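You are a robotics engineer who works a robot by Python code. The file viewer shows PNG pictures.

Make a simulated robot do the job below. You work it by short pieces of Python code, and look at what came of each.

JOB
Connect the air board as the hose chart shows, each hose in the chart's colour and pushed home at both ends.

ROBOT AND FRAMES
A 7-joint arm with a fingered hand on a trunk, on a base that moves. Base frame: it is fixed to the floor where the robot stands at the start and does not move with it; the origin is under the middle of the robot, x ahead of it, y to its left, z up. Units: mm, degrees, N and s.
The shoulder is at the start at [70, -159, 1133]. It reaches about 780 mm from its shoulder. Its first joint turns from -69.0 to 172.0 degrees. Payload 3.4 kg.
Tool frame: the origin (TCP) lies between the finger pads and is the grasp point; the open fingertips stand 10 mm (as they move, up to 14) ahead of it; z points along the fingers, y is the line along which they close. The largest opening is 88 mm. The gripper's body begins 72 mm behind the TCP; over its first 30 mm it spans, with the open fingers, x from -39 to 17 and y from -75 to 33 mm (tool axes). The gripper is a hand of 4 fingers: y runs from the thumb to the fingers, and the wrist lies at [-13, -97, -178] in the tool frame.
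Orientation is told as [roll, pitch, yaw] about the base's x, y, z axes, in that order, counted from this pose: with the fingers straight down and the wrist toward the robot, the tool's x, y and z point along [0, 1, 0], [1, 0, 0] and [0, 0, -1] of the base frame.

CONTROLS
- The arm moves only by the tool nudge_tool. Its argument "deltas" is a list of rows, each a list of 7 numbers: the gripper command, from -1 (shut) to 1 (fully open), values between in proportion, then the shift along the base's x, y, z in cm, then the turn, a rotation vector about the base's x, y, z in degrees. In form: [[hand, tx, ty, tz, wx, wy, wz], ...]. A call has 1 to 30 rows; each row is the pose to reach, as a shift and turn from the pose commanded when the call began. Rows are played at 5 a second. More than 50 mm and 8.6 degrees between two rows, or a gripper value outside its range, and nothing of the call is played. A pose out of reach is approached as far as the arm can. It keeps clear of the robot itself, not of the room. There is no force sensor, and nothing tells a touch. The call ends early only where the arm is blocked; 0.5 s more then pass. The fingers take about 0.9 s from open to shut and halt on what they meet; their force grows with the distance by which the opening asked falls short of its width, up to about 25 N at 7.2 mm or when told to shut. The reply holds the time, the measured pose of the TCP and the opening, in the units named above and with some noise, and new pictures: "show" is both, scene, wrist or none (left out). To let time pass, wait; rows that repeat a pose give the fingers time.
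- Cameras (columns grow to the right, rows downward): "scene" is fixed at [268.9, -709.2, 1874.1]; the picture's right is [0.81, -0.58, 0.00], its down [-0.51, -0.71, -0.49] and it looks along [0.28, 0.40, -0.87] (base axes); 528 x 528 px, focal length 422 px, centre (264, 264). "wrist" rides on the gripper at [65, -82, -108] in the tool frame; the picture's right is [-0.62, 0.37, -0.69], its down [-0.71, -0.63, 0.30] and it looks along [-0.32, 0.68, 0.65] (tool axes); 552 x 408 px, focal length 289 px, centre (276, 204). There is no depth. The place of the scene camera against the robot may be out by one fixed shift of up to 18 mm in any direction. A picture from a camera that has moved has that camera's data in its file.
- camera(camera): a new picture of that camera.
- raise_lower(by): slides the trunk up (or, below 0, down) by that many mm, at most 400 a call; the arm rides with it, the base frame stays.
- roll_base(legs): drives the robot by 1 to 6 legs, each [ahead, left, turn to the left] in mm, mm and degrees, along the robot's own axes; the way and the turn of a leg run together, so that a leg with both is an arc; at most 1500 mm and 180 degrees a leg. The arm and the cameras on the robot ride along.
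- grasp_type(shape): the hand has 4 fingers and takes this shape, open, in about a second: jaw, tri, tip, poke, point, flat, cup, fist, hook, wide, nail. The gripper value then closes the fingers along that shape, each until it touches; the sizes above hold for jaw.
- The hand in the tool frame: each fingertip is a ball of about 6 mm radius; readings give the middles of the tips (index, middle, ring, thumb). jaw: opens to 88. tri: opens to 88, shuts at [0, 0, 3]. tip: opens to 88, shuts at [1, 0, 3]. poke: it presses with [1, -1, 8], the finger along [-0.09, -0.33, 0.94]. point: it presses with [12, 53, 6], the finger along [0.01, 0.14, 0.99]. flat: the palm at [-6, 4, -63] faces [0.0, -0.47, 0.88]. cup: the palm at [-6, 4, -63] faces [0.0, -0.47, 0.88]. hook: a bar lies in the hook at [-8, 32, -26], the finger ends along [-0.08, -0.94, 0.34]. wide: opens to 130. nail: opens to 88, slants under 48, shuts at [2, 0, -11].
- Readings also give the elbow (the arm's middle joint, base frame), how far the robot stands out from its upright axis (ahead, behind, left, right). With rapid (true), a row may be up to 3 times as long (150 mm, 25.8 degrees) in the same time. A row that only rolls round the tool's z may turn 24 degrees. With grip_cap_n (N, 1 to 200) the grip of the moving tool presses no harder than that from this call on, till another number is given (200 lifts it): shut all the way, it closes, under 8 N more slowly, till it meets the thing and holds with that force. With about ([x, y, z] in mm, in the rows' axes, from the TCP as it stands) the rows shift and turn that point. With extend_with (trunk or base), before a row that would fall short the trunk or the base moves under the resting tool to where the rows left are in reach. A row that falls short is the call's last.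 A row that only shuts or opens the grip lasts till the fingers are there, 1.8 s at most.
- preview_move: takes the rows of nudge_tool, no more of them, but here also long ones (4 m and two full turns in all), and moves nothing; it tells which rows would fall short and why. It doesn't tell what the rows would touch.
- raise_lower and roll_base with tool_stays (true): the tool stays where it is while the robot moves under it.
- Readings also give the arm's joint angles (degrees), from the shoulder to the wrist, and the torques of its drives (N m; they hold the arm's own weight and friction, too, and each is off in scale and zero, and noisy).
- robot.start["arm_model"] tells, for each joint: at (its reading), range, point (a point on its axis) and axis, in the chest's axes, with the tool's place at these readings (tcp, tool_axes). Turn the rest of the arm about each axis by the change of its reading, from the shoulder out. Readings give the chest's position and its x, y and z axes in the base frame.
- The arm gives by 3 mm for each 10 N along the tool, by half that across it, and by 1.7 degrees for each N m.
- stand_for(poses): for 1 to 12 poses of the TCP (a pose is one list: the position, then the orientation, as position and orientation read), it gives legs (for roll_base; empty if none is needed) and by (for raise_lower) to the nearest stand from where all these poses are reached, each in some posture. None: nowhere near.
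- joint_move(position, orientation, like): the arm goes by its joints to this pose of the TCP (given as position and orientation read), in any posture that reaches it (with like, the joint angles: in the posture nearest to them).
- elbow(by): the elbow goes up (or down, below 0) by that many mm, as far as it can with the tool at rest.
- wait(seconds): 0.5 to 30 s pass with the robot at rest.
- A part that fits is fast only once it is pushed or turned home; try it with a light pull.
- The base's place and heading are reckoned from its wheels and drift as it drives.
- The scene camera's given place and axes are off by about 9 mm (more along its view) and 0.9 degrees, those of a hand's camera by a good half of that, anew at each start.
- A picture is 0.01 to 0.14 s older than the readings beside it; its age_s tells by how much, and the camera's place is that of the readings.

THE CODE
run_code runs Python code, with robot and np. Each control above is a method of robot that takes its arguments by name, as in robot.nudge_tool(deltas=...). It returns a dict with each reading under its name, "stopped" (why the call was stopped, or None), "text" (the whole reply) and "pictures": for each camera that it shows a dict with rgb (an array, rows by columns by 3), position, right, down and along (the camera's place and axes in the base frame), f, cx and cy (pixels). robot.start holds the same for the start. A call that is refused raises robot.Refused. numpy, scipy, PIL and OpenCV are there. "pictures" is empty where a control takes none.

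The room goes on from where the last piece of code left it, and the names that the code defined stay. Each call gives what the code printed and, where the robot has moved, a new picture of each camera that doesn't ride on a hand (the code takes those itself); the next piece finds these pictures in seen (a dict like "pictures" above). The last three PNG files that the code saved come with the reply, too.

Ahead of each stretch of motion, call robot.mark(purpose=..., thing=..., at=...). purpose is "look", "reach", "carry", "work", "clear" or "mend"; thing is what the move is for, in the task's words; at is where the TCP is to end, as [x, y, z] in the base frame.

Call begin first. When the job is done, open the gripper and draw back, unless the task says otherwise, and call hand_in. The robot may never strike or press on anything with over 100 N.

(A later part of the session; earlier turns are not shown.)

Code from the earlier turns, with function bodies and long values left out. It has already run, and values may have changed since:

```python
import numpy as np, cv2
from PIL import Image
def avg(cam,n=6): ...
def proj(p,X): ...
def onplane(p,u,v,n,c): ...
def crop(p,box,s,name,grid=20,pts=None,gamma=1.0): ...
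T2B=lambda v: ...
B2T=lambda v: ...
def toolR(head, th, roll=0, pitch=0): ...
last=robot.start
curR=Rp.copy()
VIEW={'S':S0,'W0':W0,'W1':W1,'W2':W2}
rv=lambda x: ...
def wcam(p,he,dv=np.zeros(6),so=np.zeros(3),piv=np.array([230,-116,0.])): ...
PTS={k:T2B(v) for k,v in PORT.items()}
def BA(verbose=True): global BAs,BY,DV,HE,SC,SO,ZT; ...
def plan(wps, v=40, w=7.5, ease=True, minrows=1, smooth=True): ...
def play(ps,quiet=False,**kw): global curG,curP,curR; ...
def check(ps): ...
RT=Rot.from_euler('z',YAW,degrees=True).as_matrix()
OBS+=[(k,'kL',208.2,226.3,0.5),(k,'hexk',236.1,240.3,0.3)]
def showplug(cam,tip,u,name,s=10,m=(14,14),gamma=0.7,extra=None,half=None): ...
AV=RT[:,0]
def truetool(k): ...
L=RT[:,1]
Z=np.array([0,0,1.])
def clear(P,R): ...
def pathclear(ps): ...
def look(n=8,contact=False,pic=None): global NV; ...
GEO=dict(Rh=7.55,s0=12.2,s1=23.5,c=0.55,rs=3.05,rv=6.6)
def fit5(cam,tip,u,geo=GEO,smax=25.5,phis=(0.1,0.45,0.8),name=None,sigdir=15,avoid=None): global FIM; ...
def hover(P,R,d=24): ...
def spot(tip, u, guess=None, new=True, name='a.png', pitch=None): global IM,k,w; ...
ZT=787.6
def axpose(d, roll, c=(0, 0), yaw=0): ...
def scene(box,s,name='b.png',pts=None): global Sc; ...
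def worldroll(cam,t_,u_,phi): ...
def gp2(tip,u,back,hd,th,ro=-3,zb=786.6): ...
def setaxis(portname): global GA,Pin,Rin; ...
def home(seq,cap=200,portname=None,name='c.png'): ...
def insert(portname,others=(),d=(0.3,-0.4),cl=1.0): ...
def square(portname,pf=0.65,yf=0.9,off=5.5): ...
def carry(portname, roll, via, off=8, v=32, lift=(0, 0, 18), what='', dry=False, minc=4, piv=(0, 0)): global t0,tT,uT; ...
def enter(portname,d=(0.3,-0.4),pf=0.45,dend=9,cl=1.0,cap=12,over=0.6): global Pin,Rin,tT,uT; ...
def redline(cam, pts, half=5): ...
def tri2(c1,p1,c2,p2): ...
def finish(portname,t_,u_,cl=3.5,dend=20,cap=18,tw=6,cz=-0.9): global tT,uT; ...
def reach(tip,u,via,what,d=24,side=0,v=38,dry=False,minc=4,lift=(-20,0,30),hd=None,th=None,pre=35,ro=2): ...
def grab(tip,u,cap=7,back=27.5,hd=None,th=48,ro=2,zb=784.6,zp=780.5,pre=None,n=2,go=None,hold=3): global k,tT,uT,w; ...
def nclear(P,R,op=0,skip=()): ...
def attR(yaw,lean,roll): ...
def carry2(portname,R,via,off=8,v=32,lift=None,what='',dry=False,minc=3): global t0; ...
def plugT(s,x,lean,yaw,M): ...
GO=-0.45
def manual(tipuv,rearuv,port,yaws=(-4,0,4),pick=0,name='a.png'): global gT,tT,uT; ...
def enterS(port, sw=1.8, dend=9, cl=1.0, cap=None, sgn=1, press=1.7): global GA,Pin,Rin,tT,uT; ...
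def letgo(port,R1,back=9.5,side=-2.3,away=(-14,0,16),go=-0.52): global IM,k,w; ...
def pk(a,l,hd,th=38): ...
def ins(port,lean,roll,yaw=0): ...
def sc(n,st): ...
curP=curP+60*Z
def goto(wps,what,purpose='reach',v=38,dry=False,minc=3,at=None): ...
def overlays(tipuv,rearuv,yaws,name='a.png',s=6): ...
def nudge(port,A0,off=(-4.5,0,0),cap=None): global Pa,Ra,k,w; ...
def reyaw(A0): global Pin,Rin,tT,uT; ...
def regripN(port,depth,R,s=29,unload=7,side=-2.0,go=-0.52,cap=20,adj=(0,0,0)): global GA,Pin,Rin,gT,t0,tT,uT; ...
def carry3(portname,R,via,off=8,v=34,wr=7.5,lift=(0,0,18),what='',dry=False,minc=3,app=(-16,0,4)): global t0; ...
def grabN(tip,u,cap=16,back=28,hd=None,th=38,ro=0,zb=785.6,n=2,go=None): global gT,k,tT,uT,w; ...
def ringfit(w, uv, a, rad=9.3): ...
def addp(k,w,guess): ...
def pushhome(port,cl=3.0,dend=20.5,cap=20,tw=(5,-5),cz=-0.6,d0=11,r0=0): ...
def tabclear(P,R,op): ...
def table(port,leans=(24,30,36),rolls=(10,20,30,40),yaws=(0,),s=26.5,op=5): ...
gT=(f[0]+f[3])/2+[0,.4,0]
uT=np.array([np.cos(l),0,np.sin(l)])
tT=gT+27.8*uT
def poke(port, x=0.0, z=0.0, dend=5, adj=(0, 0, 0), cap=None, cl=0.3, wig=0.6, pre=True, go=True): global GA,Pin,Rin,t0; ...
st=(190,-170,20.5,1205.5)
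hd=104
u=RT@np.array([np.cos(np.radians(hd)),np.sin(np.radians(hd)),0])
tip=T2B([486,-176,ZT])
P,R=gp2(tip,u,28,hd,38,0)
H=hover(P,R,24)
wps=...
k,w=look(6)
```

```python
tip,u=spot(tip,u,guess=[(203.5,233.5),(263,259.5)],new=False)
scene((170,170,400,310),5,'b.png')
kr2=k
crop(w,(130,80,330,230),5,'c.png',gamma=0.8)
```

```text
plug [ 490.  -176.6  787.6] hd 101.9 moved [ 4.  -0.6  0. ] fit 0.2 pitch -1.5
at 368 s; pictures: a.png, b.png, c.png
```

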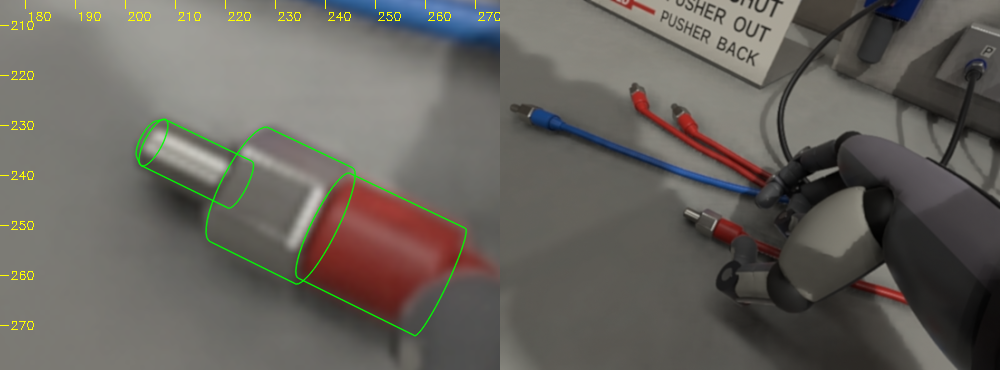

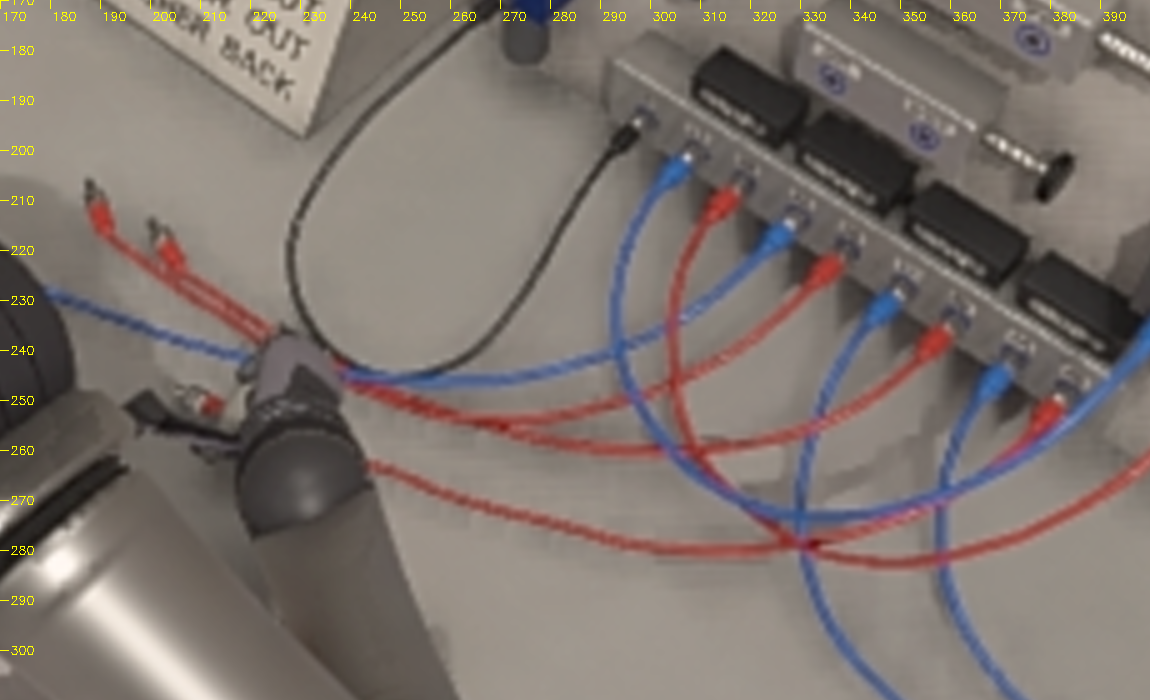

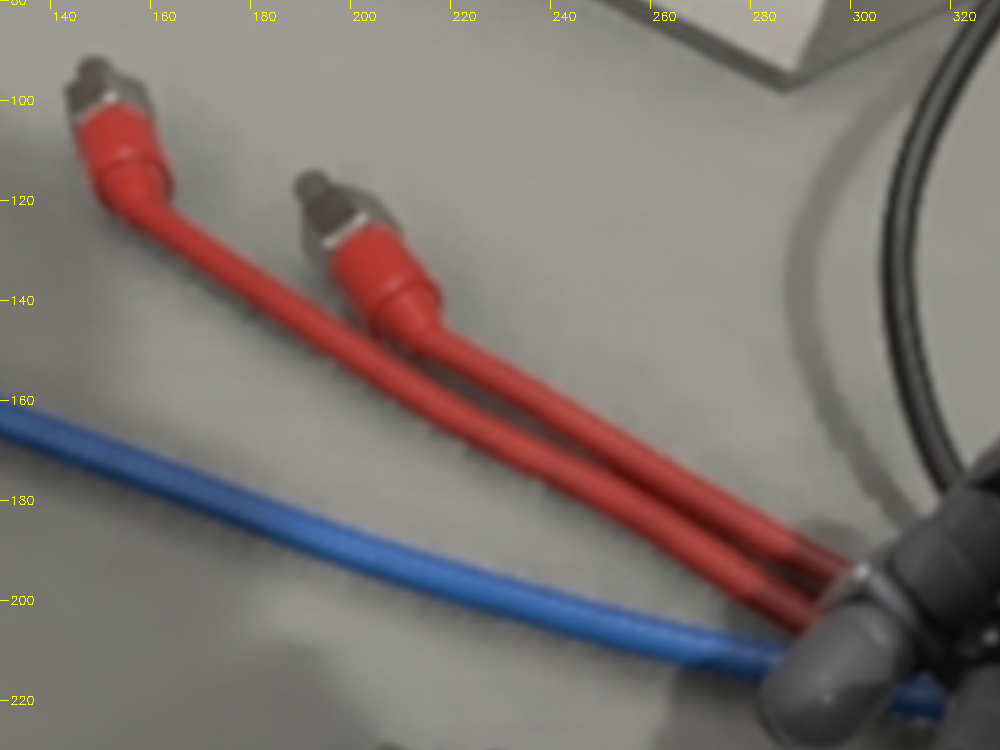

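```python
print(grabN(tip,u,cap=17,back=28.5),np.round(last['joint angles']))
R=attR(0,24,-27)
via=[([520,-235,850],toolR(90,46,0)),([575,-320,930],toolR(55,42,-5)),([650,-420,985],attR(18,30,-18))]
ps=carry3('pR',R,via,off=40,dry=True)
```

```text
defl [ 0.6 -0.8  0.1] [  2.9  10.9 -12. ] [  1.8  -9.7 -13.2]
True [ 163.  124.  -38.  121.   17.   19. -115.]
18 rows (38.8, 'cam', 'gripper') (62.3, 'thTip', 'pusher') would fall short: row 7, 8, 9, 10, 11, 12, 13, 14, 15, 16, 17, 18 (row 7: joint 4 at its end (1 is at the shoulder); short by 7.0 mm and 2.0 degrees; another posture of the arm reaches the last pose; with extend_with the robot looks for a place from which the rows are in reach)
at 371 s; pictures: scene
```

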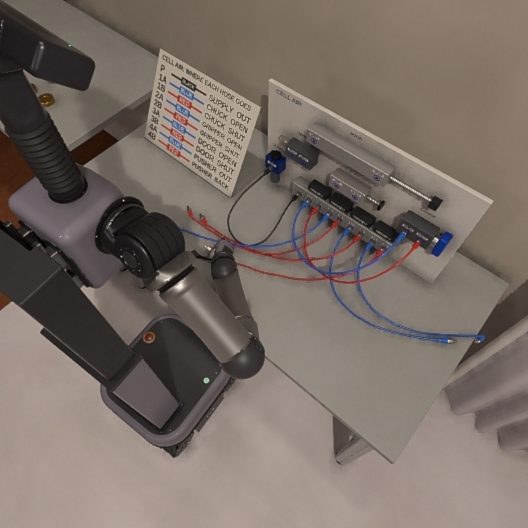

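```python
via=[([535,-230,840],toolR(88,44,0)),([610,-315,910],toolR(54,42,-5)),([672,-420,975],attR(18,30,-18))]
ps=carry3('pR',R,via,off=40,dry=True)
if 'fall short' not in check(ps):
    carry3('pR',R,via,off=40,what='free plug of the red hose from 4B')
    k,w=look(8);Image.fromarray(cv2.resize(w['rgb'],None,fx=1.8,fy=1.8,interpolation=cv2.INTER_CUBIC)).save('c.png')
    Pa,Ra=truetool(k);showplug(w,Pa+Ra@tT,Ra@uT,'a.png',s=9,half=(56,48),gamma=0.6)
    print({p:proj(w,PTS[p]).round(1) for p in ('pR','pL','dR')},last['fingertips'])
```

```text
18 rows (38.8, 'cam', 'gripper') (62.3, 'thTip', 'pusher') would fall short: row 13, 14, 15, 16, 17, 18 (row 13: joint 1, 2 at its end (1 is at the shoulder); short by 24.0 mm and 7.0 degrees; another posture of the arm reaches the last pose; with extend_with the robot looks for a place from which the rows are in reach)
at 371 s; pictures: scene
```

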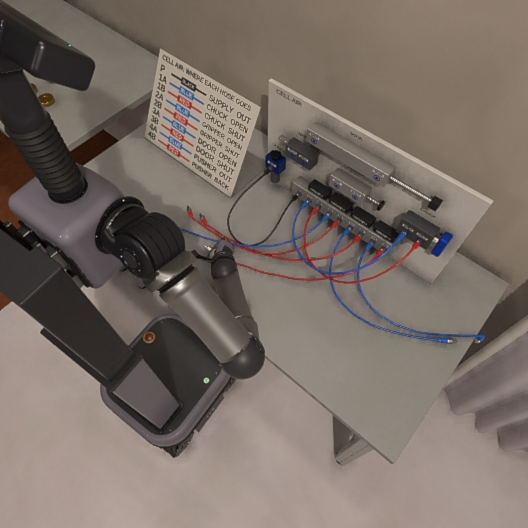

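```python
print(B2T(last['elbow']).round(0),B2T(last['chest position']).round(0))
import itertools
def trial(via,R=R,port='pR',off=40,lift=(0,0,18),app=(-16,0,4)):
    P=PTS[port]-off*AV-R@tT
    wps=[(curP+T2B(lift),curR,-1)]+[(T2B(p),Rv,-1) for p,Rv in via]+[(P+T2B(app),R,-1),(P,R,-1)]
    ps=plan(wps,v=34,w=7.5);return len(ps),check(ps)[:150]
for via in ([([560,-215,830],toolR(80,42,0)),([630,-270,880],toolR(45,40,0)),([680,-390,965],attR(12,30,-10))],
            [([560,-215,830],toolR(70,42,0)),([620,-260,880],toolR(30,40,0)),([680,-390,965],attR(5,30,-10))],
            [([540,-230,830],toolR(88,50,0)),([610,-330,900],toolR(54,55,0)),([672,-430,975],attR(18,45,-18))],
            [([540,-230,830],toolR(88,40,-10)),([610,-330,900],toolR(54,35,-22)),([672,-430,975],attR(18,28,-27))],
            [([540,-230,830],toolR(88,40,10)),([610,-330,900],toolR(54,35,15)),([672,-430,975],attR(18,28,0))],
            [([540,-260,830],toolR(88,42,0)),([600,-400,900],toolR(60,42,0)),([660,-480,975],attR(25,32,-15))]):
    print(trial(via))
```

```text
[ 266. -547. 1036.] [ 191. -171. 1204.]
(18, 'would fall short: row 11, 12, 13, 14, 15, 16, 17, 18 (row 11: joint 1, 2 at its end (1 is at the shoulder); short by 20.0 mm and 5.0 degrees; another ')
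(20, 'would fall short: row 11, 12, 13, 14, 15, 16, 17, 18, 19, 20 (row 11: joint 1, 2 at its end (1 is at the shoulder); short by 7.0 mm and 3.0 degrees; a')
(19, 'would fall short: row 15, 16, 17, 18, 19 (row 15: joint 1, 2 at its end (1 is at the shoulder); short by 15.0 mm and 7.0 degrees; another posture of t')
(18, 'would fall short: row 13, 14, 15, 16, 17, 18 (row 13: joint 1, 2 at its end (1 is at the shoulder); short by 12.0 mm and 4.0 degrees; another posture ')
(19, 'would fall short: row 12, 13, 14, 15, 16, 17, 18, 19 (row 12: joint 1 at its end (1 is at the shoulder); short by 21.0 mm and 6.0 degrees; another pos')
(19, 'every row is in reach')
at 371 s; pictures: scene
```

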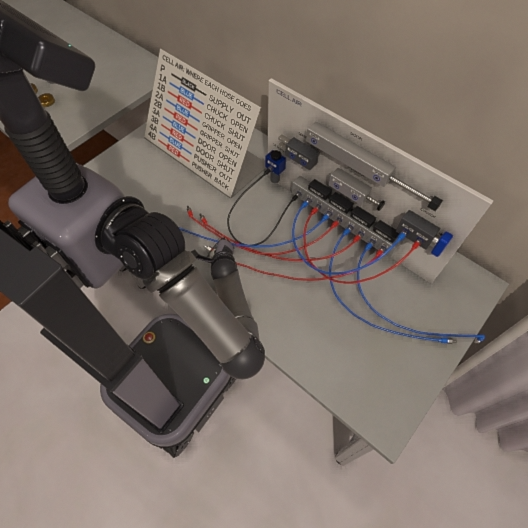

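```python
for nm,pts in (('b1',[(293,230),(300,255),(330,273),(370,263),(400,237)]),('r1',[(304,240),(312,264),(330,279),(350,283),(400,261)])):
    for uv in pts: print(nm,uv,[B2T(onplane(SC,*uv,[0,0,1],z)).round(0).tolist() for z in (810,850,890,930)])
for via in ([([525,-255,845],toolR(92,42,0)),([575,-385,925],toolR(68,42,0)),([655,-475,990],attR(27,32,-15))],
            [([520,-255,850],toolR(92,44,0)),([560,-400,935],toolR(68,44,0)),([650,-485,995],attR(27,34,-15))],
            [([535,-250,845],toolR(90,42,0)),([590,-380,925],toolR(64,42,0)),([660,-470,990],attR(25,32,-15))]):
    print(trial(via))
```

```text
b1 (293, 230) [[700.0, -348.0, 810.0], [676.0, -363.0, 850.0], [653.0, -378.0, 890.0], [630.0, -393.0, 930.0]]
b1 (300, 255) [[644.0, -418.0, 810.0], [622.0, -431.0, 850.0], [601.0, -443.0, 890.0], [580.0, -456.0, 930.0]]
b1 (330, 273) [[651.0, -520.0, 810.0], [630.0, -529.0, 850.0], [609.0, -537.0, 890.0], [587.0, -546.0, 930.0]]
b1 (370, 263) [[753.0, -589.0, 810.0], [728.0, -595.0, 850.0], [702.0, -601.0, 890.0], [677.0, -607.0, 930.0]]
b1 (400, 237) [[887.0, -608.0, 810.0], [856.0, -613.0, 850.0], [826.0, -618.0, 890.0], [796.0, -624.0, 930.0]]
r1 (304, 240) [[693.0, -395.0, 810.0], [670.0, -409.0, 850.0], [647.0, -422.0, 890.0], [624.0, -435.0, 930.0]]
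r1 (312, 264) [[642.0, -463.0, 810.0], [621.0, -474.0, 850.0], [600.0, -485.0, 890.0], [579.0, -495.0, 930.0]]
r1 (330, 279) [[636.0, -531.0, 810.0], [615.0, -539.0, 850.0], [594.0, -548.0, 890.0], [573.0, -556.0, 930.0]]
r1 (350, 283) [[662.0, -582.0, 810.0], [640.0, -588.0, 850.0], [618.0, -594.0, 890.0], [596.0, -600.0, 930.0]]
r1 (400, 261) [[815.0, -651.0, 810.0], [787.0, -655.0, 850.0], [759.0, -659.0, 890.0], [732.0, -662.0, 930.0]]
(20, 'every row is in reach')
(21, 'every row is in reach')
(20, 'every row is in reach')
at 371 s; pictures: scene
```

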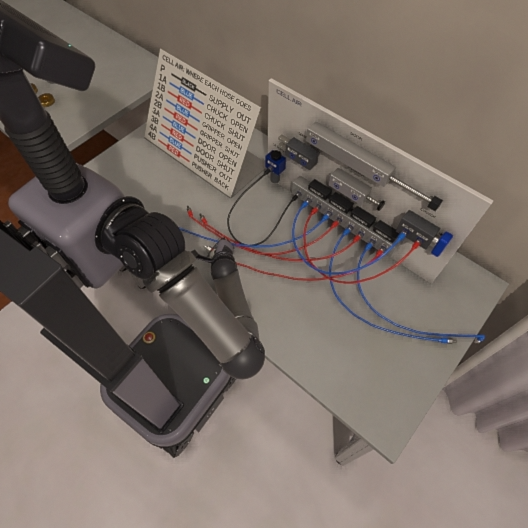

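```python
via=[([525,-255,845],toolR(92,42,0)),([575,-385,925],toolR(68,42,0)),([655,-475,990],attR(27,32,-15))]
carry3('pR',R,via,off=40,what='free plug of the red hose from 4B')
k,w=look(8);Image.fromarray(cv2.resize(w['rgb'],None,fx=1.8,fy=1.8,interpolation=cv2.INTER_CUBIC)).save('c.png')
Pa,Ra=truetool(k);showplug(w,Pa+Ra@tT,Ra@uT,'a.png',s=9,half=(56,48),gamma=0.6)
print({p:proj(w,PTS[p]).round(1) for p in ('pR','pL','dR')},last['fingertips'])
```

```text
20 rows (38.8, 'cam', 'gripper') (62.3, 'thTip', 'pusher') every row is in reach
t 376.1 tcp [ 728.5 -476.9  962.1] err [ 0.4 -1.  -1. ] 0.2 gap 9.2 q [109, 44, 36, 104, 46, 99, -15]
held
{'pR': array([163.6, 166.4]), 'pL': array([ 51.1, 205.1]), 'dR': array([286.3, -31.8])} [[2.1, 10.6, -10.1], [-7.3, -1.3, -49.8], [-21.0, -3.8, -53.8], [3.9, -9.9, -11.9]]
at 376 s; pictures: scene, c.png, a.png
```

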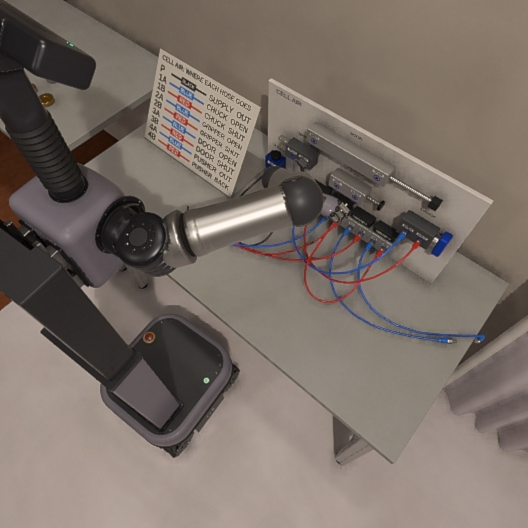

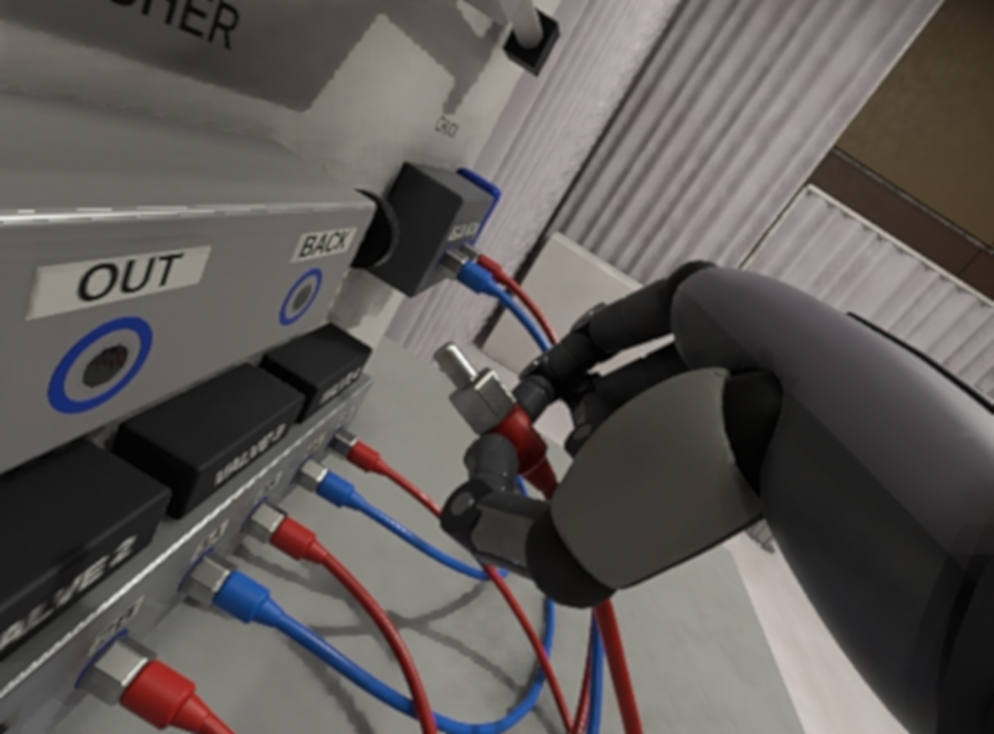

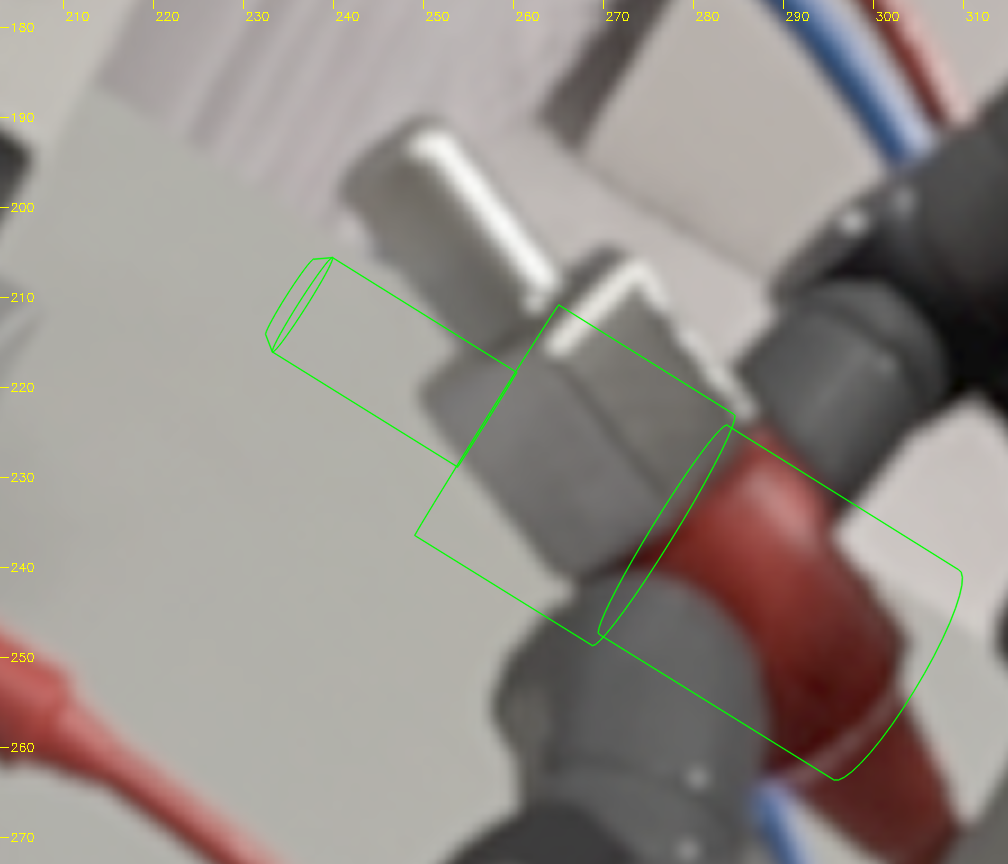

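```python
addp(k,w,{'pR':(166.8,165),'pL':(56,203)})
manual(np.array([245.3,193.7]),np.array([295.3,257.8]),'pR',yaws=(-6,0,6,12),pick=3)
Pa,Ra=truetool(k);ww=wcam(VIEW[k],HE,DV.get(k,np.zeros(6)))
def xfit(phis=(0.1,0.3,0.45,0.6,0.8),port=None):
    Pa,Ra=truetool(k);ww=wcam(VIEW[k],HE,DV.get(k,np.zeros(6)))
    f=np.array(VIEW[k]['read']['fingertips']);th=Pa+Ra@(f[3]+[0,0,-3]);ix=Pa+Ra@(f[0]+[0,0,-3])
    for ph in phis:
        t2,u2,c,x=fit5(ww,Pa+Ra@tT,Ra@uT,GEO,sigdir=8,avoid=[(th,8),(th+Ra@[0,-3,-10],10),(ix,7)],phis=(ph,));ut=Ra.T@u2
        print(ph,round(c,2),B2T(t2-PTS[port]).round(1),B2T(u2).round(3),'yaw',round(-np.degrees(np.arcsin(ut[1])),1),'lean',round(np.degrees(np.arctan2(ut[2],ut[0])),1),np.round(x,2))
xfit(port='pR')
```

```text
pR [ 3.9 -1.1] 0.08; pL [ 7.3 -2.1] 0.05; {'pR': [792.4, -471.7, 975.9], 'pL': [792.7, -411.6, 975.8]} [ 0.03  0.   -0.1   0.01  0.    0.  ]
yaw -6 s,x,lean [28.6  0.7  1.8] [ 0.9  1.6 -0.6 -2.2] tip-port [-39.9   2.2   8.9] [0.92 0.07 0.39]
yaw 0 s,x,lean [29.   1.2 -2.9] [ 1.2  2.9 -0.8 -4.1] tip-port [-40.6   6.1  10.1] [0.89 0.2  0.41]
yaw 6 s,x,lean [30.   2.  -6.9] [ 1.4  4.4 -1.  -6.7] tip-port [-41.3  10.2  11.1] [0.85 0.32 0.41]
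yaw 12 s,x,lean [ 31.7   3.1 -10.3] [ 1.6  6.2 -1.  -9.9] tip-port [-42.1  14.6  12.3] [0.81 0.43 0.4 ]
yaw 3 s,x,lean [29.4  1.5 -5. ] [ 1.3  3.6 -0.9 -5.3] tip-port [-40.9   8.1  10.6] [0.87 0.26 0.41]
0.1 0.25 [-38.9   4.8  10.5] [0.909 0.087 0.407] yaw -5.9 lean 0.3 [ 1.37  0.35 -3.03  9.95  0.09]
0.3 0.26 [-38.9   5.   10.6] [0.908 0.098 0.408] yaw -5.4 lean -0.1 [ 1.37  0.33 -2.89  9.33  0.08]
0.45 0.36 [-39.4   6.2  10.9] [0.892 0.168 0.42 ] yaw -2.1 lean -2.6 [ 1.22  0.17 -2.19  5.21  0.89]
0.6 0.34 [-39.2   5.8  10.8] [0.897 0.142 0.419] yaw -3.4 lean -1.9 [ 1.26  0.25 -2.62  6.63  0.95]
0.8 0.33 [-39.2   5.8  10.8] [0.897 0.143 0.418] yaw -3.3 lean -1.8 [ 1.3   0.25 -2.54  6.61  0.94]
at 376 s; pictures: a.png
```

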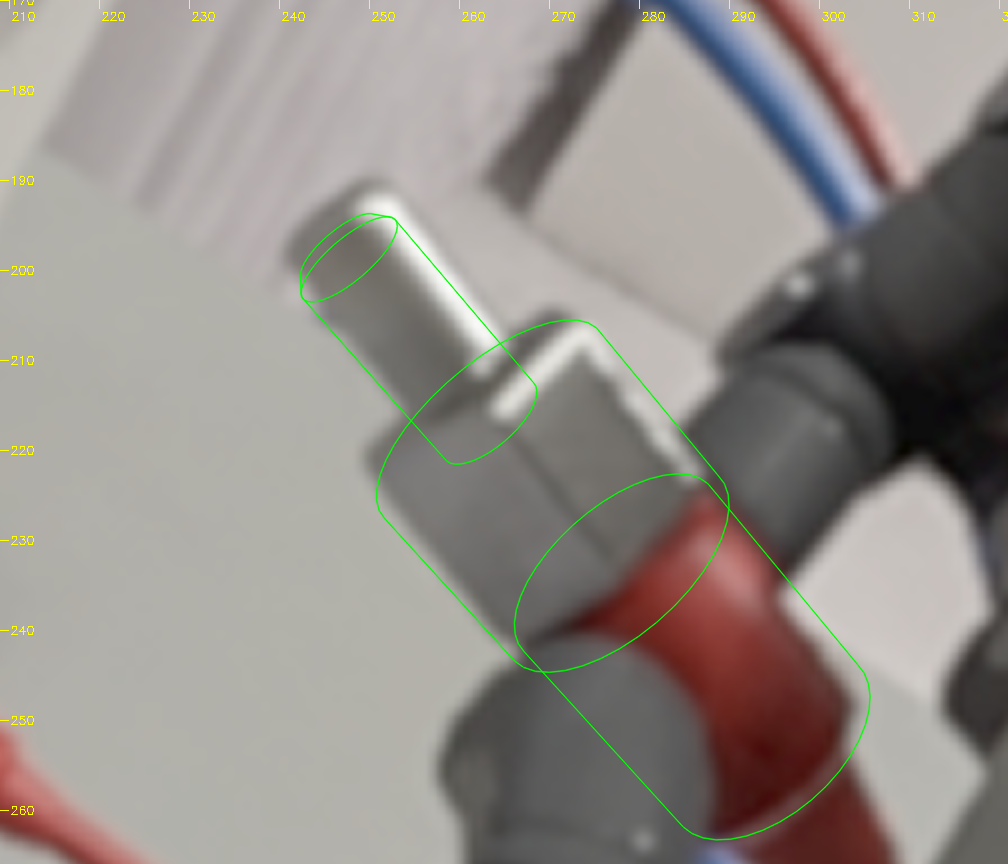

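```python
manual(np.array([245.3,193.7]),np.array([295.3,257.8]),'pR',yaws=(-15,-12),pick=-9)
xfit(phis=(0.1,0.3,0.9),port='pR')
print(tT.round(1),uT.round(3),gT.round(1))
def align(roll,pitch=0,yaw=0,u=None):
    # hand attitude that puts the held plug along the port's axis, nose up by pitch (in the hand's own plane)
    u=uT if u is None else u
    R0=attR(0,24,roll);v=R0@u;tgt=rv(AV*roll)@rv(Z*yaw)@(AV*np.cos(np.radians(pitch))+Z*np.sin(np.radians(pitch)))
    ax=np.cross(v,tgt);return rv(ax/np.linalg.norm(ax)*np.degrees(np.arcsin(np.linalg.norm(ax))))@R0
def camt(P,R): return B2T(P+R@np.array([68,-89,-114.])).round(0)
for pitch in (0,5,10):
  for roll in (-32,-29,-26,-23):
    Rr=align(roll,pitch);Pp=PTS['pR']+6*AV-Rr@tT;print(pitch,roll,clear(Pp,Rr),nclear(Pp,Rr),camt(Pp,Rr))
```

```text
yaw -15 s,x,lean [28.6  0.5 10.7] [ 0.7  0.8 -0.5 -1. ] tip-port [-39.1  -3.9   6.8] [ 0.94 -0.13  0.32]
yaw -12 s,x,lean [28.5  0.5  7.5] [ 0.7  0.9 -0.5 -1.2] tip-port [-39.3  -1.8   7.6] [ 0.94 -0.06  0.35]
yaw -9 s,x,lean [28.5  0.6  4.6] [ 0.8  1.2 -0.5 -1.6] tip-port [-39.6   0.2   8.3] [0.93 0.01 0.37]
0.1 0.22 [-38.8   1.3   9.1] [0.912 0.077 0.403] yaw -6.4 lean 0.8 [ 1.09  0.14 -0.64 -4.54  0.09]
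0.3 0.22 [-38.8   1.1   9.1] [0.912 0.068 0.404] yaw -6.8 lean 1.0 [ 1.09  0.15 -0.83 -4.05  0.09]
0.9 0.25 [-38.8   1.3   9.1] [0.912 0.075 0.402] yaw -6.4 lean 0.9 [ 1.07  0.13 -0.62 -4.41  0.95]
[31.1  5.2 -9.4] [0.985 0.156 0.078] [  3.    0.8 -11.6]
0 -32 (-3.8, 'cam', 'gripper') (14.9, 'ixPIP', 'pusher') [ 812. -333. 1019.]
0 -29 (-0.3, 'cam', 'gripper') (15.1, 'ixPIP', 'pusher') [ 812. -336. 1026.]
0 -26 (4.3, 'cam', 'board') (15.4, 'ixPIP', 'pusher') [ 812. -339. 1033.]
0 -23 (4.3, 'cam', 'board') (15.9, 'ixPIP', 'pusher') [ 812. -342. 1040.]
5 -32 (-4.4, 'cam', 'gripper') (15.9, 'ixPIP', 'pusher') [ 802. -333. 1019.]
5 -29 (-1.1, 'cam', 'gripper') (16.2, 'ixPIP', 'pusher') [ 802. -335. 1026.]
5 -26 (4.8, 'cam', 'gripper') (16.6, 'ixPIP', 'pusher') [ 802. -338. 1033.]
5 -23 (6.7, 'cam', 'door') (16.8, 'ixMid', 'pusher') [ 802. -341. 1040.]
10 -32 (-4.7, 'cam', 'gripper') (16.6, 'ixDIP', 'pusher') [ 793. -332. 1018.]
10 -29 (-1.7, 'cam', 'gripper') (16.6, 'ixDIP', 'pusher') [ 793. -335. 1025.]
10 -26 (4.0, 'cam', 'gripper') (16.6, 'ixDIP', 'pusher') [ 793. -337. 1032.]
10 -23 (7.7, 'cam', 'door') (16.6, 'ixDIP', 'pusher') [ 793. -341. 1039.]
at 376 s; pictures: a.png
```

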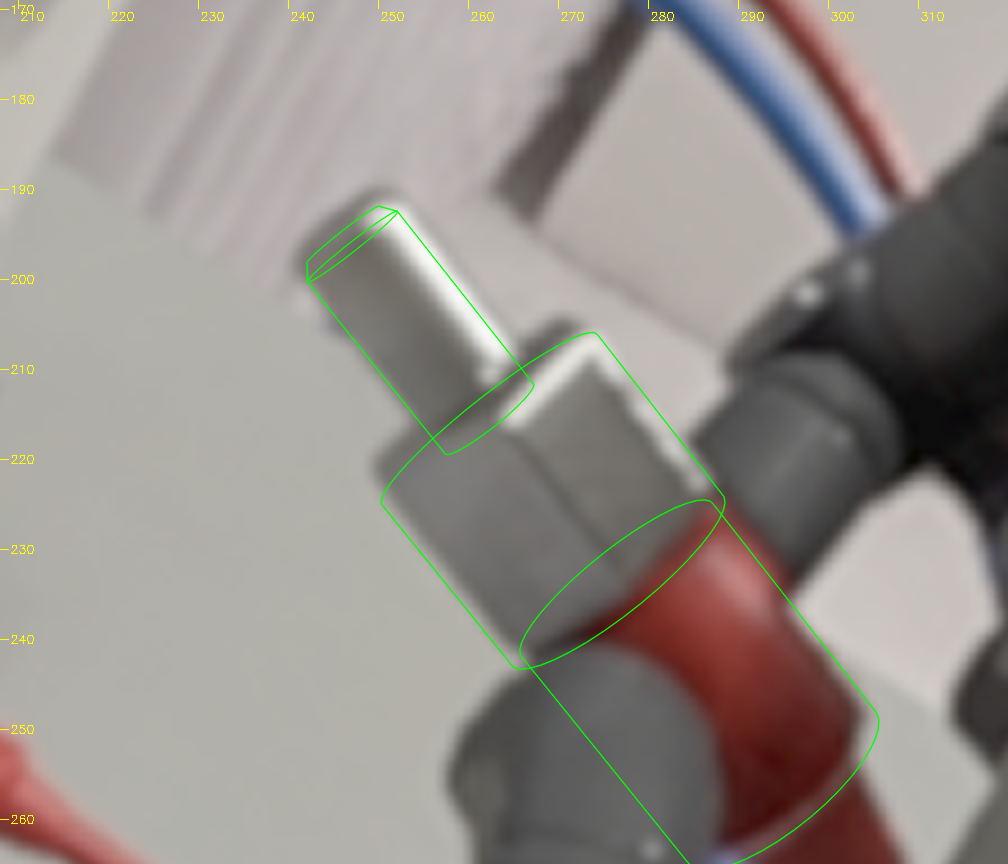

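```python
f=np.array(VIEW[k]['read']['fingertips']);M=(f[0]+f[3])/2+[0,.4,0]
tT,uT=plugT(29.3,0.8,1.5,-6.8,M);gT=tT-29.3*uT
Pa,Ra=truetool(k);X=PTS['pR']
print(B2T(Pa+Ra@tT-X).round(1),B2T(Ra@uT).round(3))
Rn=align(-24.5,6);Pn=X+T2B([-4.5,0,-0.4])-Rn@tT-(Pa-curP)
ps=plan([(Pn,Rn,-1)],v=15,w=6);print(len(ps),pathclear(ps),check(ps),clear(Pn+7.5*AV,Rn),camt(Pn+7.5*AV,Rn))
robot.mark(purpose='carry',thing='free plug of the red hose from 4B',at=[float(x) for x in Pn])
play(ps,grip_cap_n=20)
k,w=look(8);Pa,Ra=truetool(k);print(last['fingertips'][0],last['fingertips'][3],B2T(Pa+Ra@tT-X).round(1),B2T(Ra@uT).round(2))
showplug(w,Pa+Ra@tT,Ra@uT,'a.png',s=9,half=(56,48),gamma=0.6,extra=[proj(w,X)])
Image.fromarray(cv2.resize(w['rgb'],None,fx=1.5,fy=1.5,interpolation=cv2.INTER_CUBIC)).save('c.png')
```

```text
[-39.3   2.    9.6] [0.916 0.065 0.396]
4 (7.8, 'cam', 'gripper') every row is in reach (7.8, 'cam', 'gripper') [ 806. -341. 1034.]
t 377.4 tcp [ 756.1 -477.   961.3] err [-0.9 -0.1 -0.4] 0.3 gap 9.3 q [108, 38, 40, 88, 60, 94, -39]
[2.0, 10.9, -10.5] [3.3, -9.5, -12.5] [-5.2  0.3 -0.3] [0.99 0.04 0.1 ]
at 377 s; pictures: scene, a.png, c.png
```

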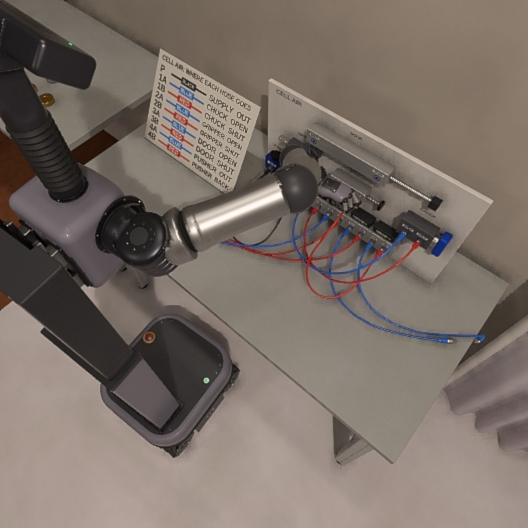

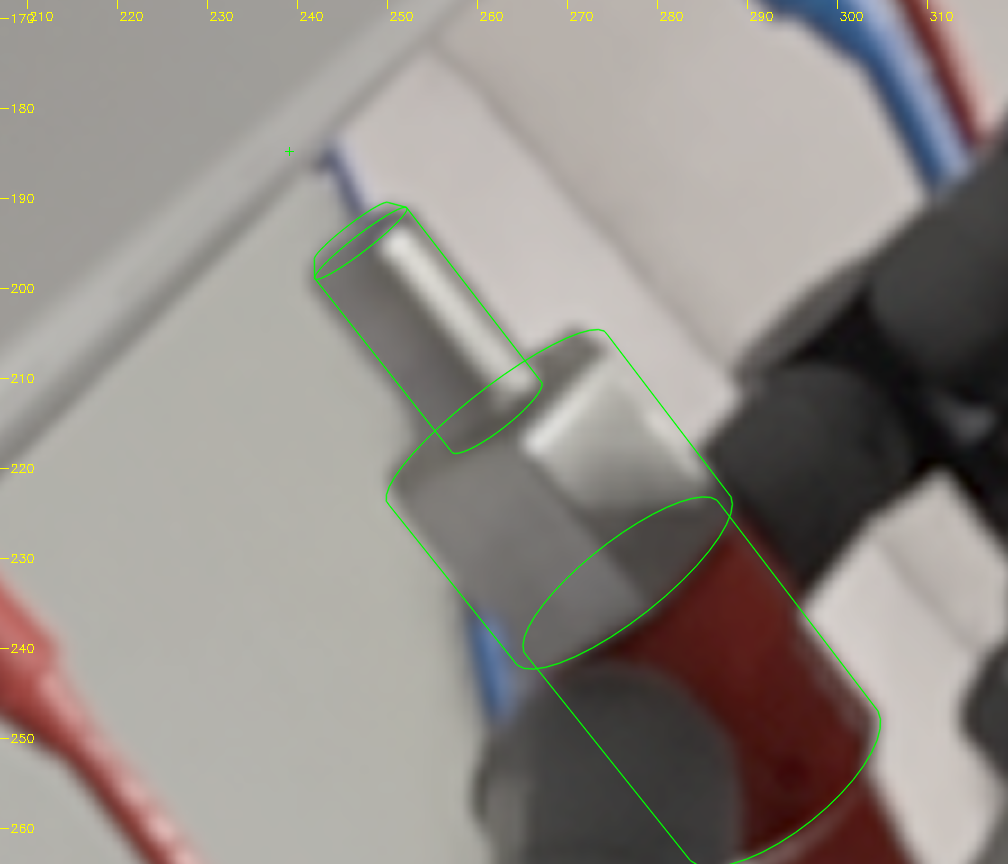

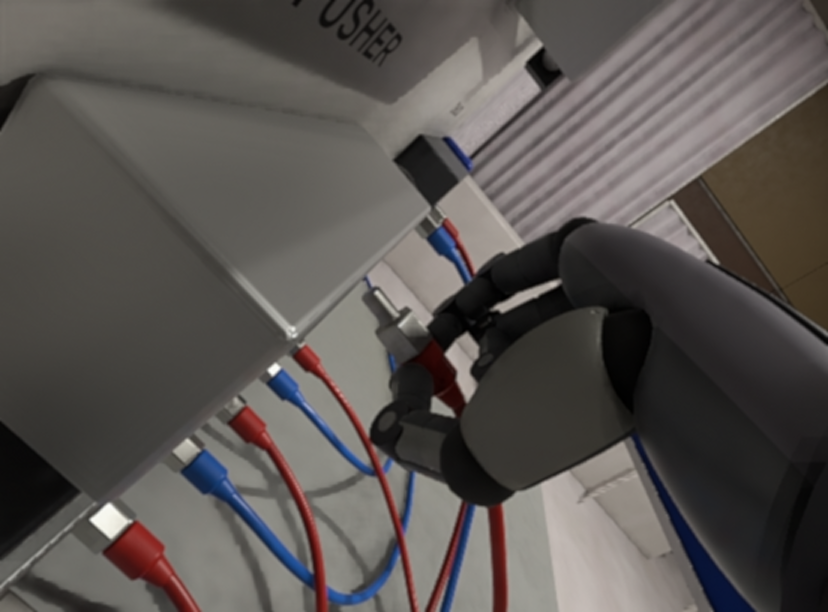

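```python
print(k,B2T(w['position']).round(1))
crop(w,(150,120,310,260),6,'b.png',gamma=0.8,grid=10)
kp='W%d'%(int(k[1:])-1);wp=wcam(VIEW[kp],HE,DV.get(kp,np.zeros(6)));print(B2T(wp['position']).round(1))
crop(wp,(0,90,230,270),4,'c.png',gamma=0.8,grid=10)
print([(o[0],o[1],np.round(o[2:4],1).tolist(),o[4]) for o in OBS if o[1] in('pR','pL')])
for a in (791,792,793,794):
    print(a,[B2T(onplane(wp,*[o for o in OBS if o[1]==p and o[0]==kp][0][2:4],AV,a)).round(1) for p in ('pR','pL')])
```

```text
W178 [ 794.9 -347.9 1029.7]
[ 742.8 -344.4 1034.7]
[('S', 'pL', [336.4, 186.0], 0.25), ('S', 'pR', [354.9, 197.5], 0.25), ('W1', 'pL', [137.7, 14.2], 0.2), ('W1', 'pR', [169.9, 56.8], 0.2), ('W177', 'pR', [167.6, 165.2], 0.25), ('W177', 'pL', [58.4, 203.0], 0.25)]
791 [array([ 791. , -468.2,  977.5]), array([ 791. , -409.3,  977.9])]
792 [array([ 792. , -470.8,  976.3]), array([ 792. , -410.6,  976.7])]
793 [array([ 793. , -473.4,  975.1]), array([ 793. , -412. ,  975.5])]
794 [array([ 794. , -475.9,  973.9]), array([ 794. , -413.3,  974.4])]
at 377 s; pictures: b.png, c.png
```

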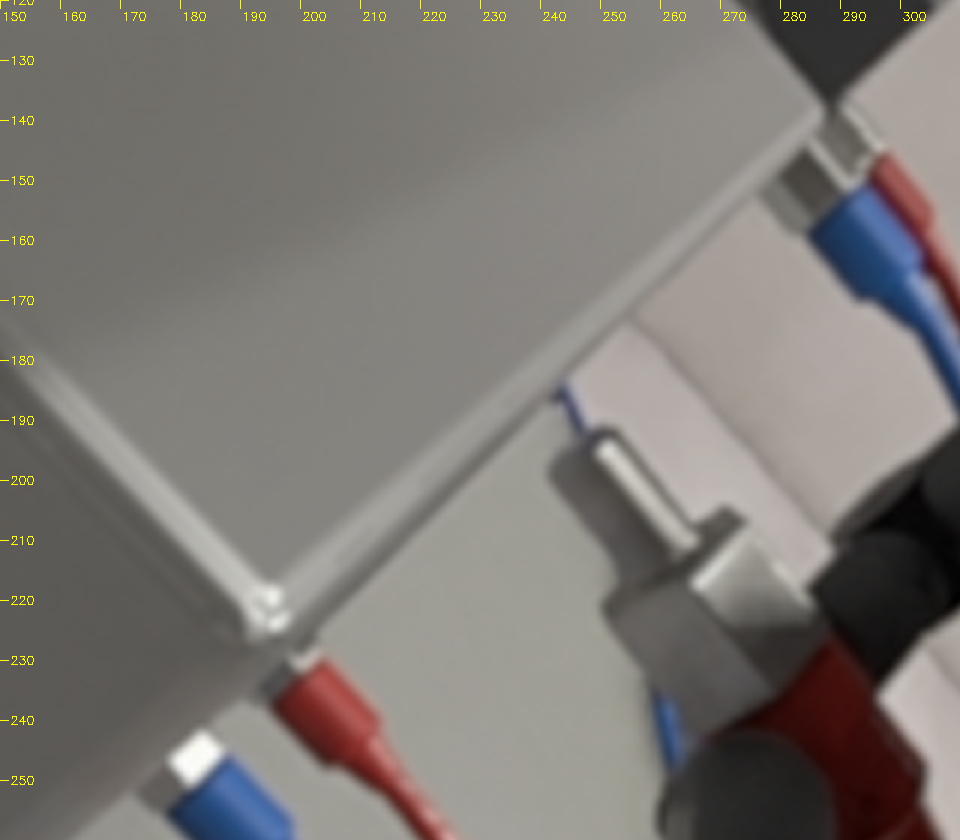

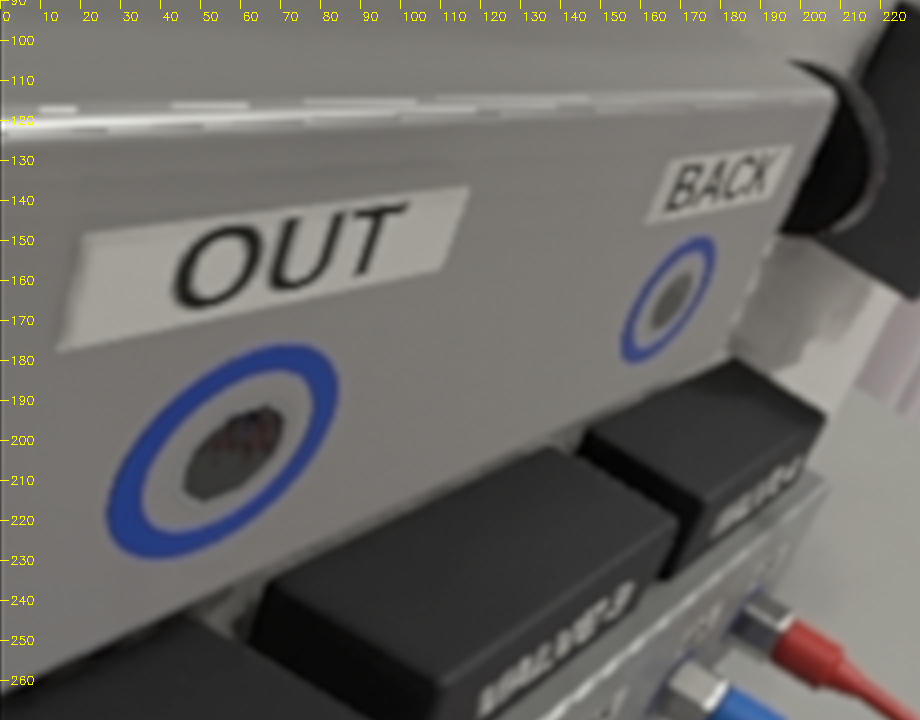

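```python
for uv in [(204,226),(240,187.5),(276,151.5)]: print(B2T(onplane(w,*uv,[0,0,1],1003.5)).round(2))
for uv in [(186,239.5),(170,251.5),(160,259)]: print(B2T(onplane(w,*uv,L,-388.5)).round(2))
xfit(phis=(0.1,0.9),port='pR')
Pa,Ra=truetool(k);print(B2T(Pa+Ra@tT-PTS['pR']).round(1),B2T(Pa+Ra@gT-PTS['pR']).round(1))
```

```text
[ 792.89 -386.93 1003.5 ]
[ 793.1  -407.46 1003.5 ]
[ 792.96 -454.77 1003.5 ]
[ 793.05 -388.5   998.01]
[ 793.29 -388.5   993.83]
[ 793.44 -388.5   991.09]
0.1 0.49 [-5.2  1.8  0.3] [0.983 0.127 0.133] yaw -3.2 lean -2.4 [ 0.14  0.06 -0.03 -5.28  0.02]
0.9 0.49 [-5.2  1.7  0.3] [0.983 0.125 0.134] yaw -3.3 lean -2.3 [ 0.12  0.07 -0.08 -5.22  1.04]
[-5.2  0.3 -0.3] [-34.3  -1.   -3.2]
at 377 s; pictures: none, as the robot has not moved
```

```python
tT,uT=plugT(29.3,0.7,0,-5.2,(np.array(last['fingertips'][0])+last['fingertips'][3])/2+[0,.4,0]);gT=tT-29.3*uT
Pa,Ra=truetool(k);print(proj(w,Pa+Ra@tT),B2T(Pa+Ra@tT-PTS['pR']).round(1))
poke('pR',x=0.2,adj=(0.3,0,0),dend=4.8,wig=0.8,cl=0.2)
```

```text
[247.49882179 193.83695405] [-5.6  1.1  0.5]
gap 5.9 m [-0.   -0.92 -0.4 ] shift [ 5.9 -1.3 -0.6] clear (6.8, 'cam', 'board') (18.2, 'ixDIP', 'pusher')
defl [-3.9 -2.7  0.5] F [ 9.2  2.2 -0.1] tips [  3.   11.2 -11.1] [  1.4  -8.6 -12.4] sep 19.9 tip-port [ 1.7 -2.7  0.8]
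clock 379.1
at 379 s; pictures: scene, c.png, a.png
```

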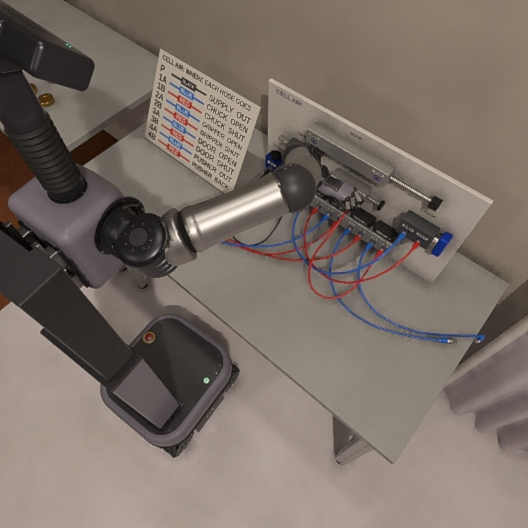

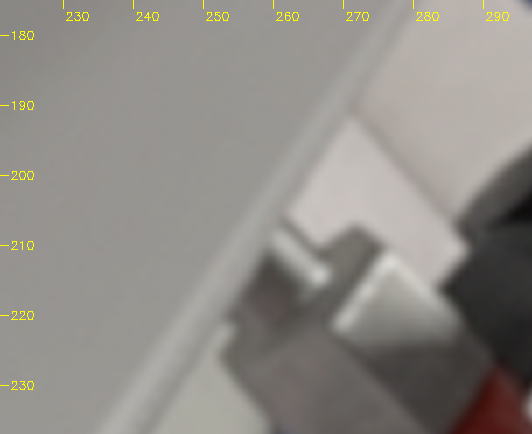

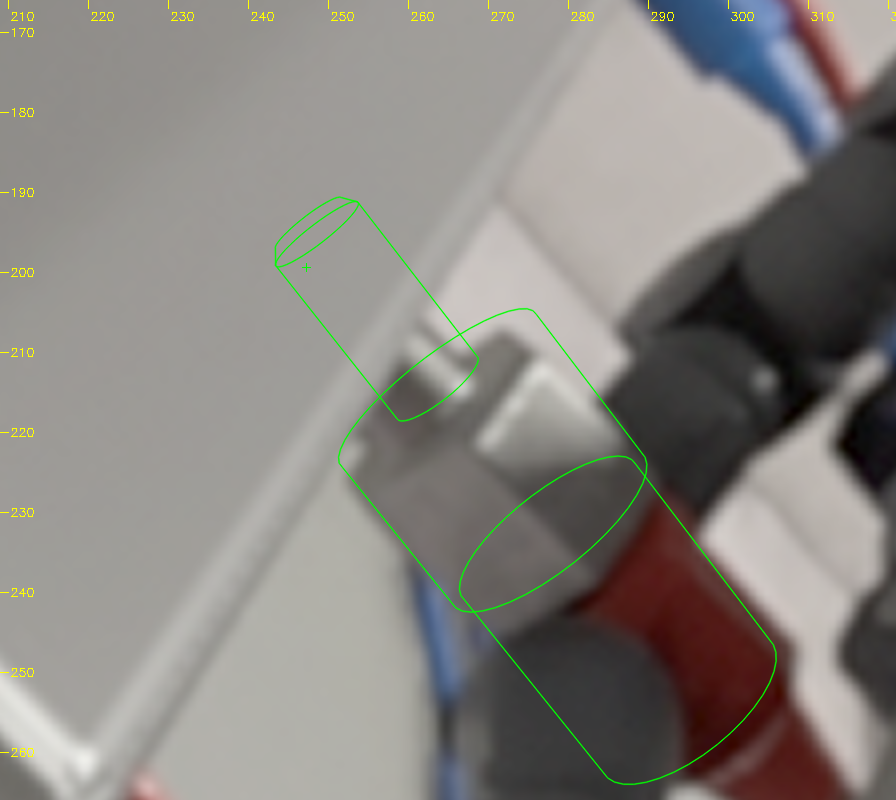

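```python
Sa=avg('scene',24);Sc=dict(SC);Sc['rgb']=Sa['rgb'];X=PTS['pR']
pts=proj(Sc,[X,X-12.4*AV,X-23.7*AV,X-38*AV,PTS['pL']])
crop(Sc,(325,175,375,220),18,'b.png',gamma=0.8,grid=5,pts=pts);print(B2T(SC['position']),last['clock'])
```

```text
[  87.77415935 -746.57544016 1861.73742509] 379.1
at 379 s; pictures: b.png
```

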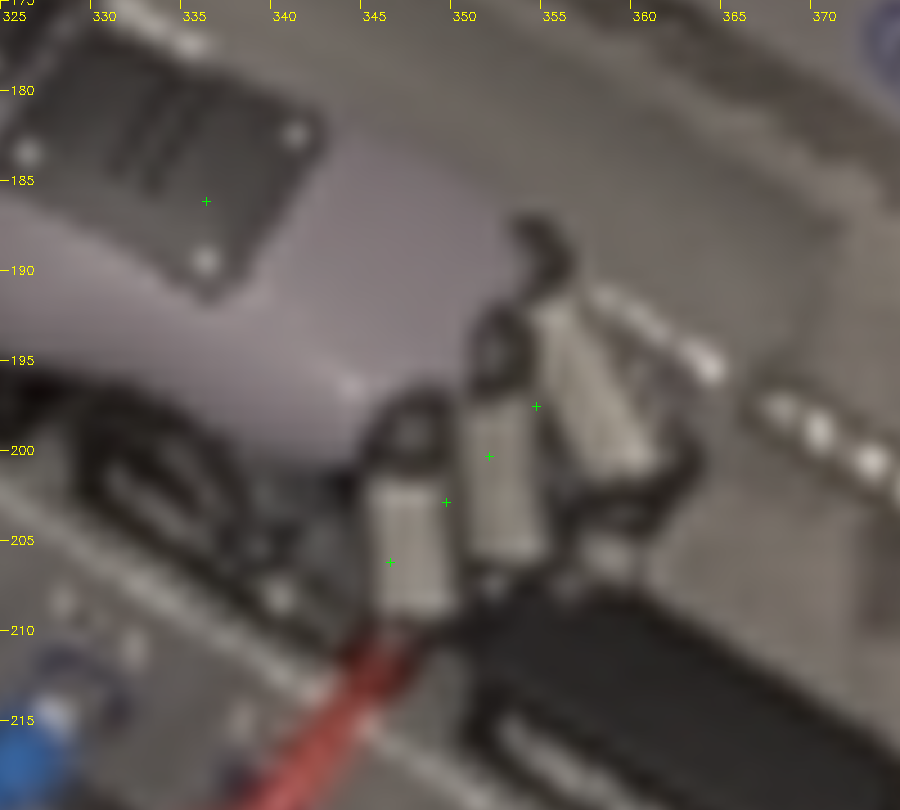

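```python
k,w=look(12,contact=True);Pa,Ra=truetool(k);ww=wcam(VIEW[k],HE,np.zeros(6));X=PTS['pR']
f=np.array(VIEW[k]['read']['fingertips']);M=(f[0]+f[3])/2+[0,.4,0];th=Pa+Ra@(f[3]+[0,0,-3]);ix=Pa+Ra@(f[0]+[0,0,-3])
for yaw,lean in ((0,-2),(-4,1),(3,-4)):
  t_,u_=plugT(28.2,0.7,lean,yaw,M);t_=Pa+Ra@t_;u_=Ra@u_
  av=[(th,8),(th+Ra@[0,-3,-10],10),(ix,7)]+[(t_-s*u_,5.5) for s in (-3,-1.5,0,1.5,2.8)]
  for ph in (0.05,0.95):
    t2,u2,c,x=fit5(ww,t_,u_,GEO,sigdir=10,avoid=av,phis=(ph,));s=(t2-(Pa+Ra@M))@u2
    print(yaw,ph,round(c,2),B2T(t2-X).round(1),B2T(u2).round(3),'s',round(s,1),'axis-M',B2T(t2-s*u2-Pa-Ra@M).round(1),np.round(x,2))
showplug(ww,t2,u2,'a.png',s=9,half=(56,48),gamma=0.6,extra=[proj(w,X)])
Image.fromarray(FIM).save('b.png');print(B2T(ww['position']).round(1),B2T(Pa+Ra@M-X).round(1))
for uv in [(230,252),(250,220),(270,189)]: print(B2T(onplane(ww,*uv,[0,0,1],1003.5)).round(2))
```

```text
0 0.05 0.48 [0.1 0.1 0.6] [0.973 0.192 0.129] s 28.5 axis-M [ 0.   0.2 -0.4] [ 0.37  0.82 -0.6  -1.64  0.16]
0 0.95 0.51 [0.2 0.5 1. ] [0.964 0.209 0.167] s 28.7 axis-M [ 0.2  0.1 -1.1] [ 0.61  1.13 -2.24 -3.44  1.05]
-4 0.05 0.51 [ 0.  -0.9  0.4] [0.974 0.18  0.139] s 28.3 axis-M [ 0.2 -0.3 -0.8] [ 0.1   1.03 -0.59 -6.13  0.18]
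-4 0.95 0.53 [ 0.1 -0.4  0.8] [0.964 0.202 0.175] s 28.4 axis-M [ 0.4 -0.5 -1.5] [ 0.31  1.32 -1.99 -8.16  1.05]
3 0.05 0.45 [0.1 0.7 0.7] [0.973 0.196 0.125] s 28.7 axis-M [-0.1  0.7 -0.2] [ 0.61  0.67 -1.12  1.78  0.17]
3 0.95 0.48 [0.2 1.1 1.2] [0.962 0.222 0.159] s 28.9 axis-M [ 0.   0.4 -0.7] [ 0.86  0.83 -2.35 -0.45  0.94]
[ 802.5 -351.7 1029.8] [-27.7  -5.7  -2.7]
[ 794.48 -391.08 1003.5 ]
[ 794.49 -404.24 1003.5 ]
[ 794.36 -426.09 1003.5 ]
at 379 s; pictures: a.png, b.png
```

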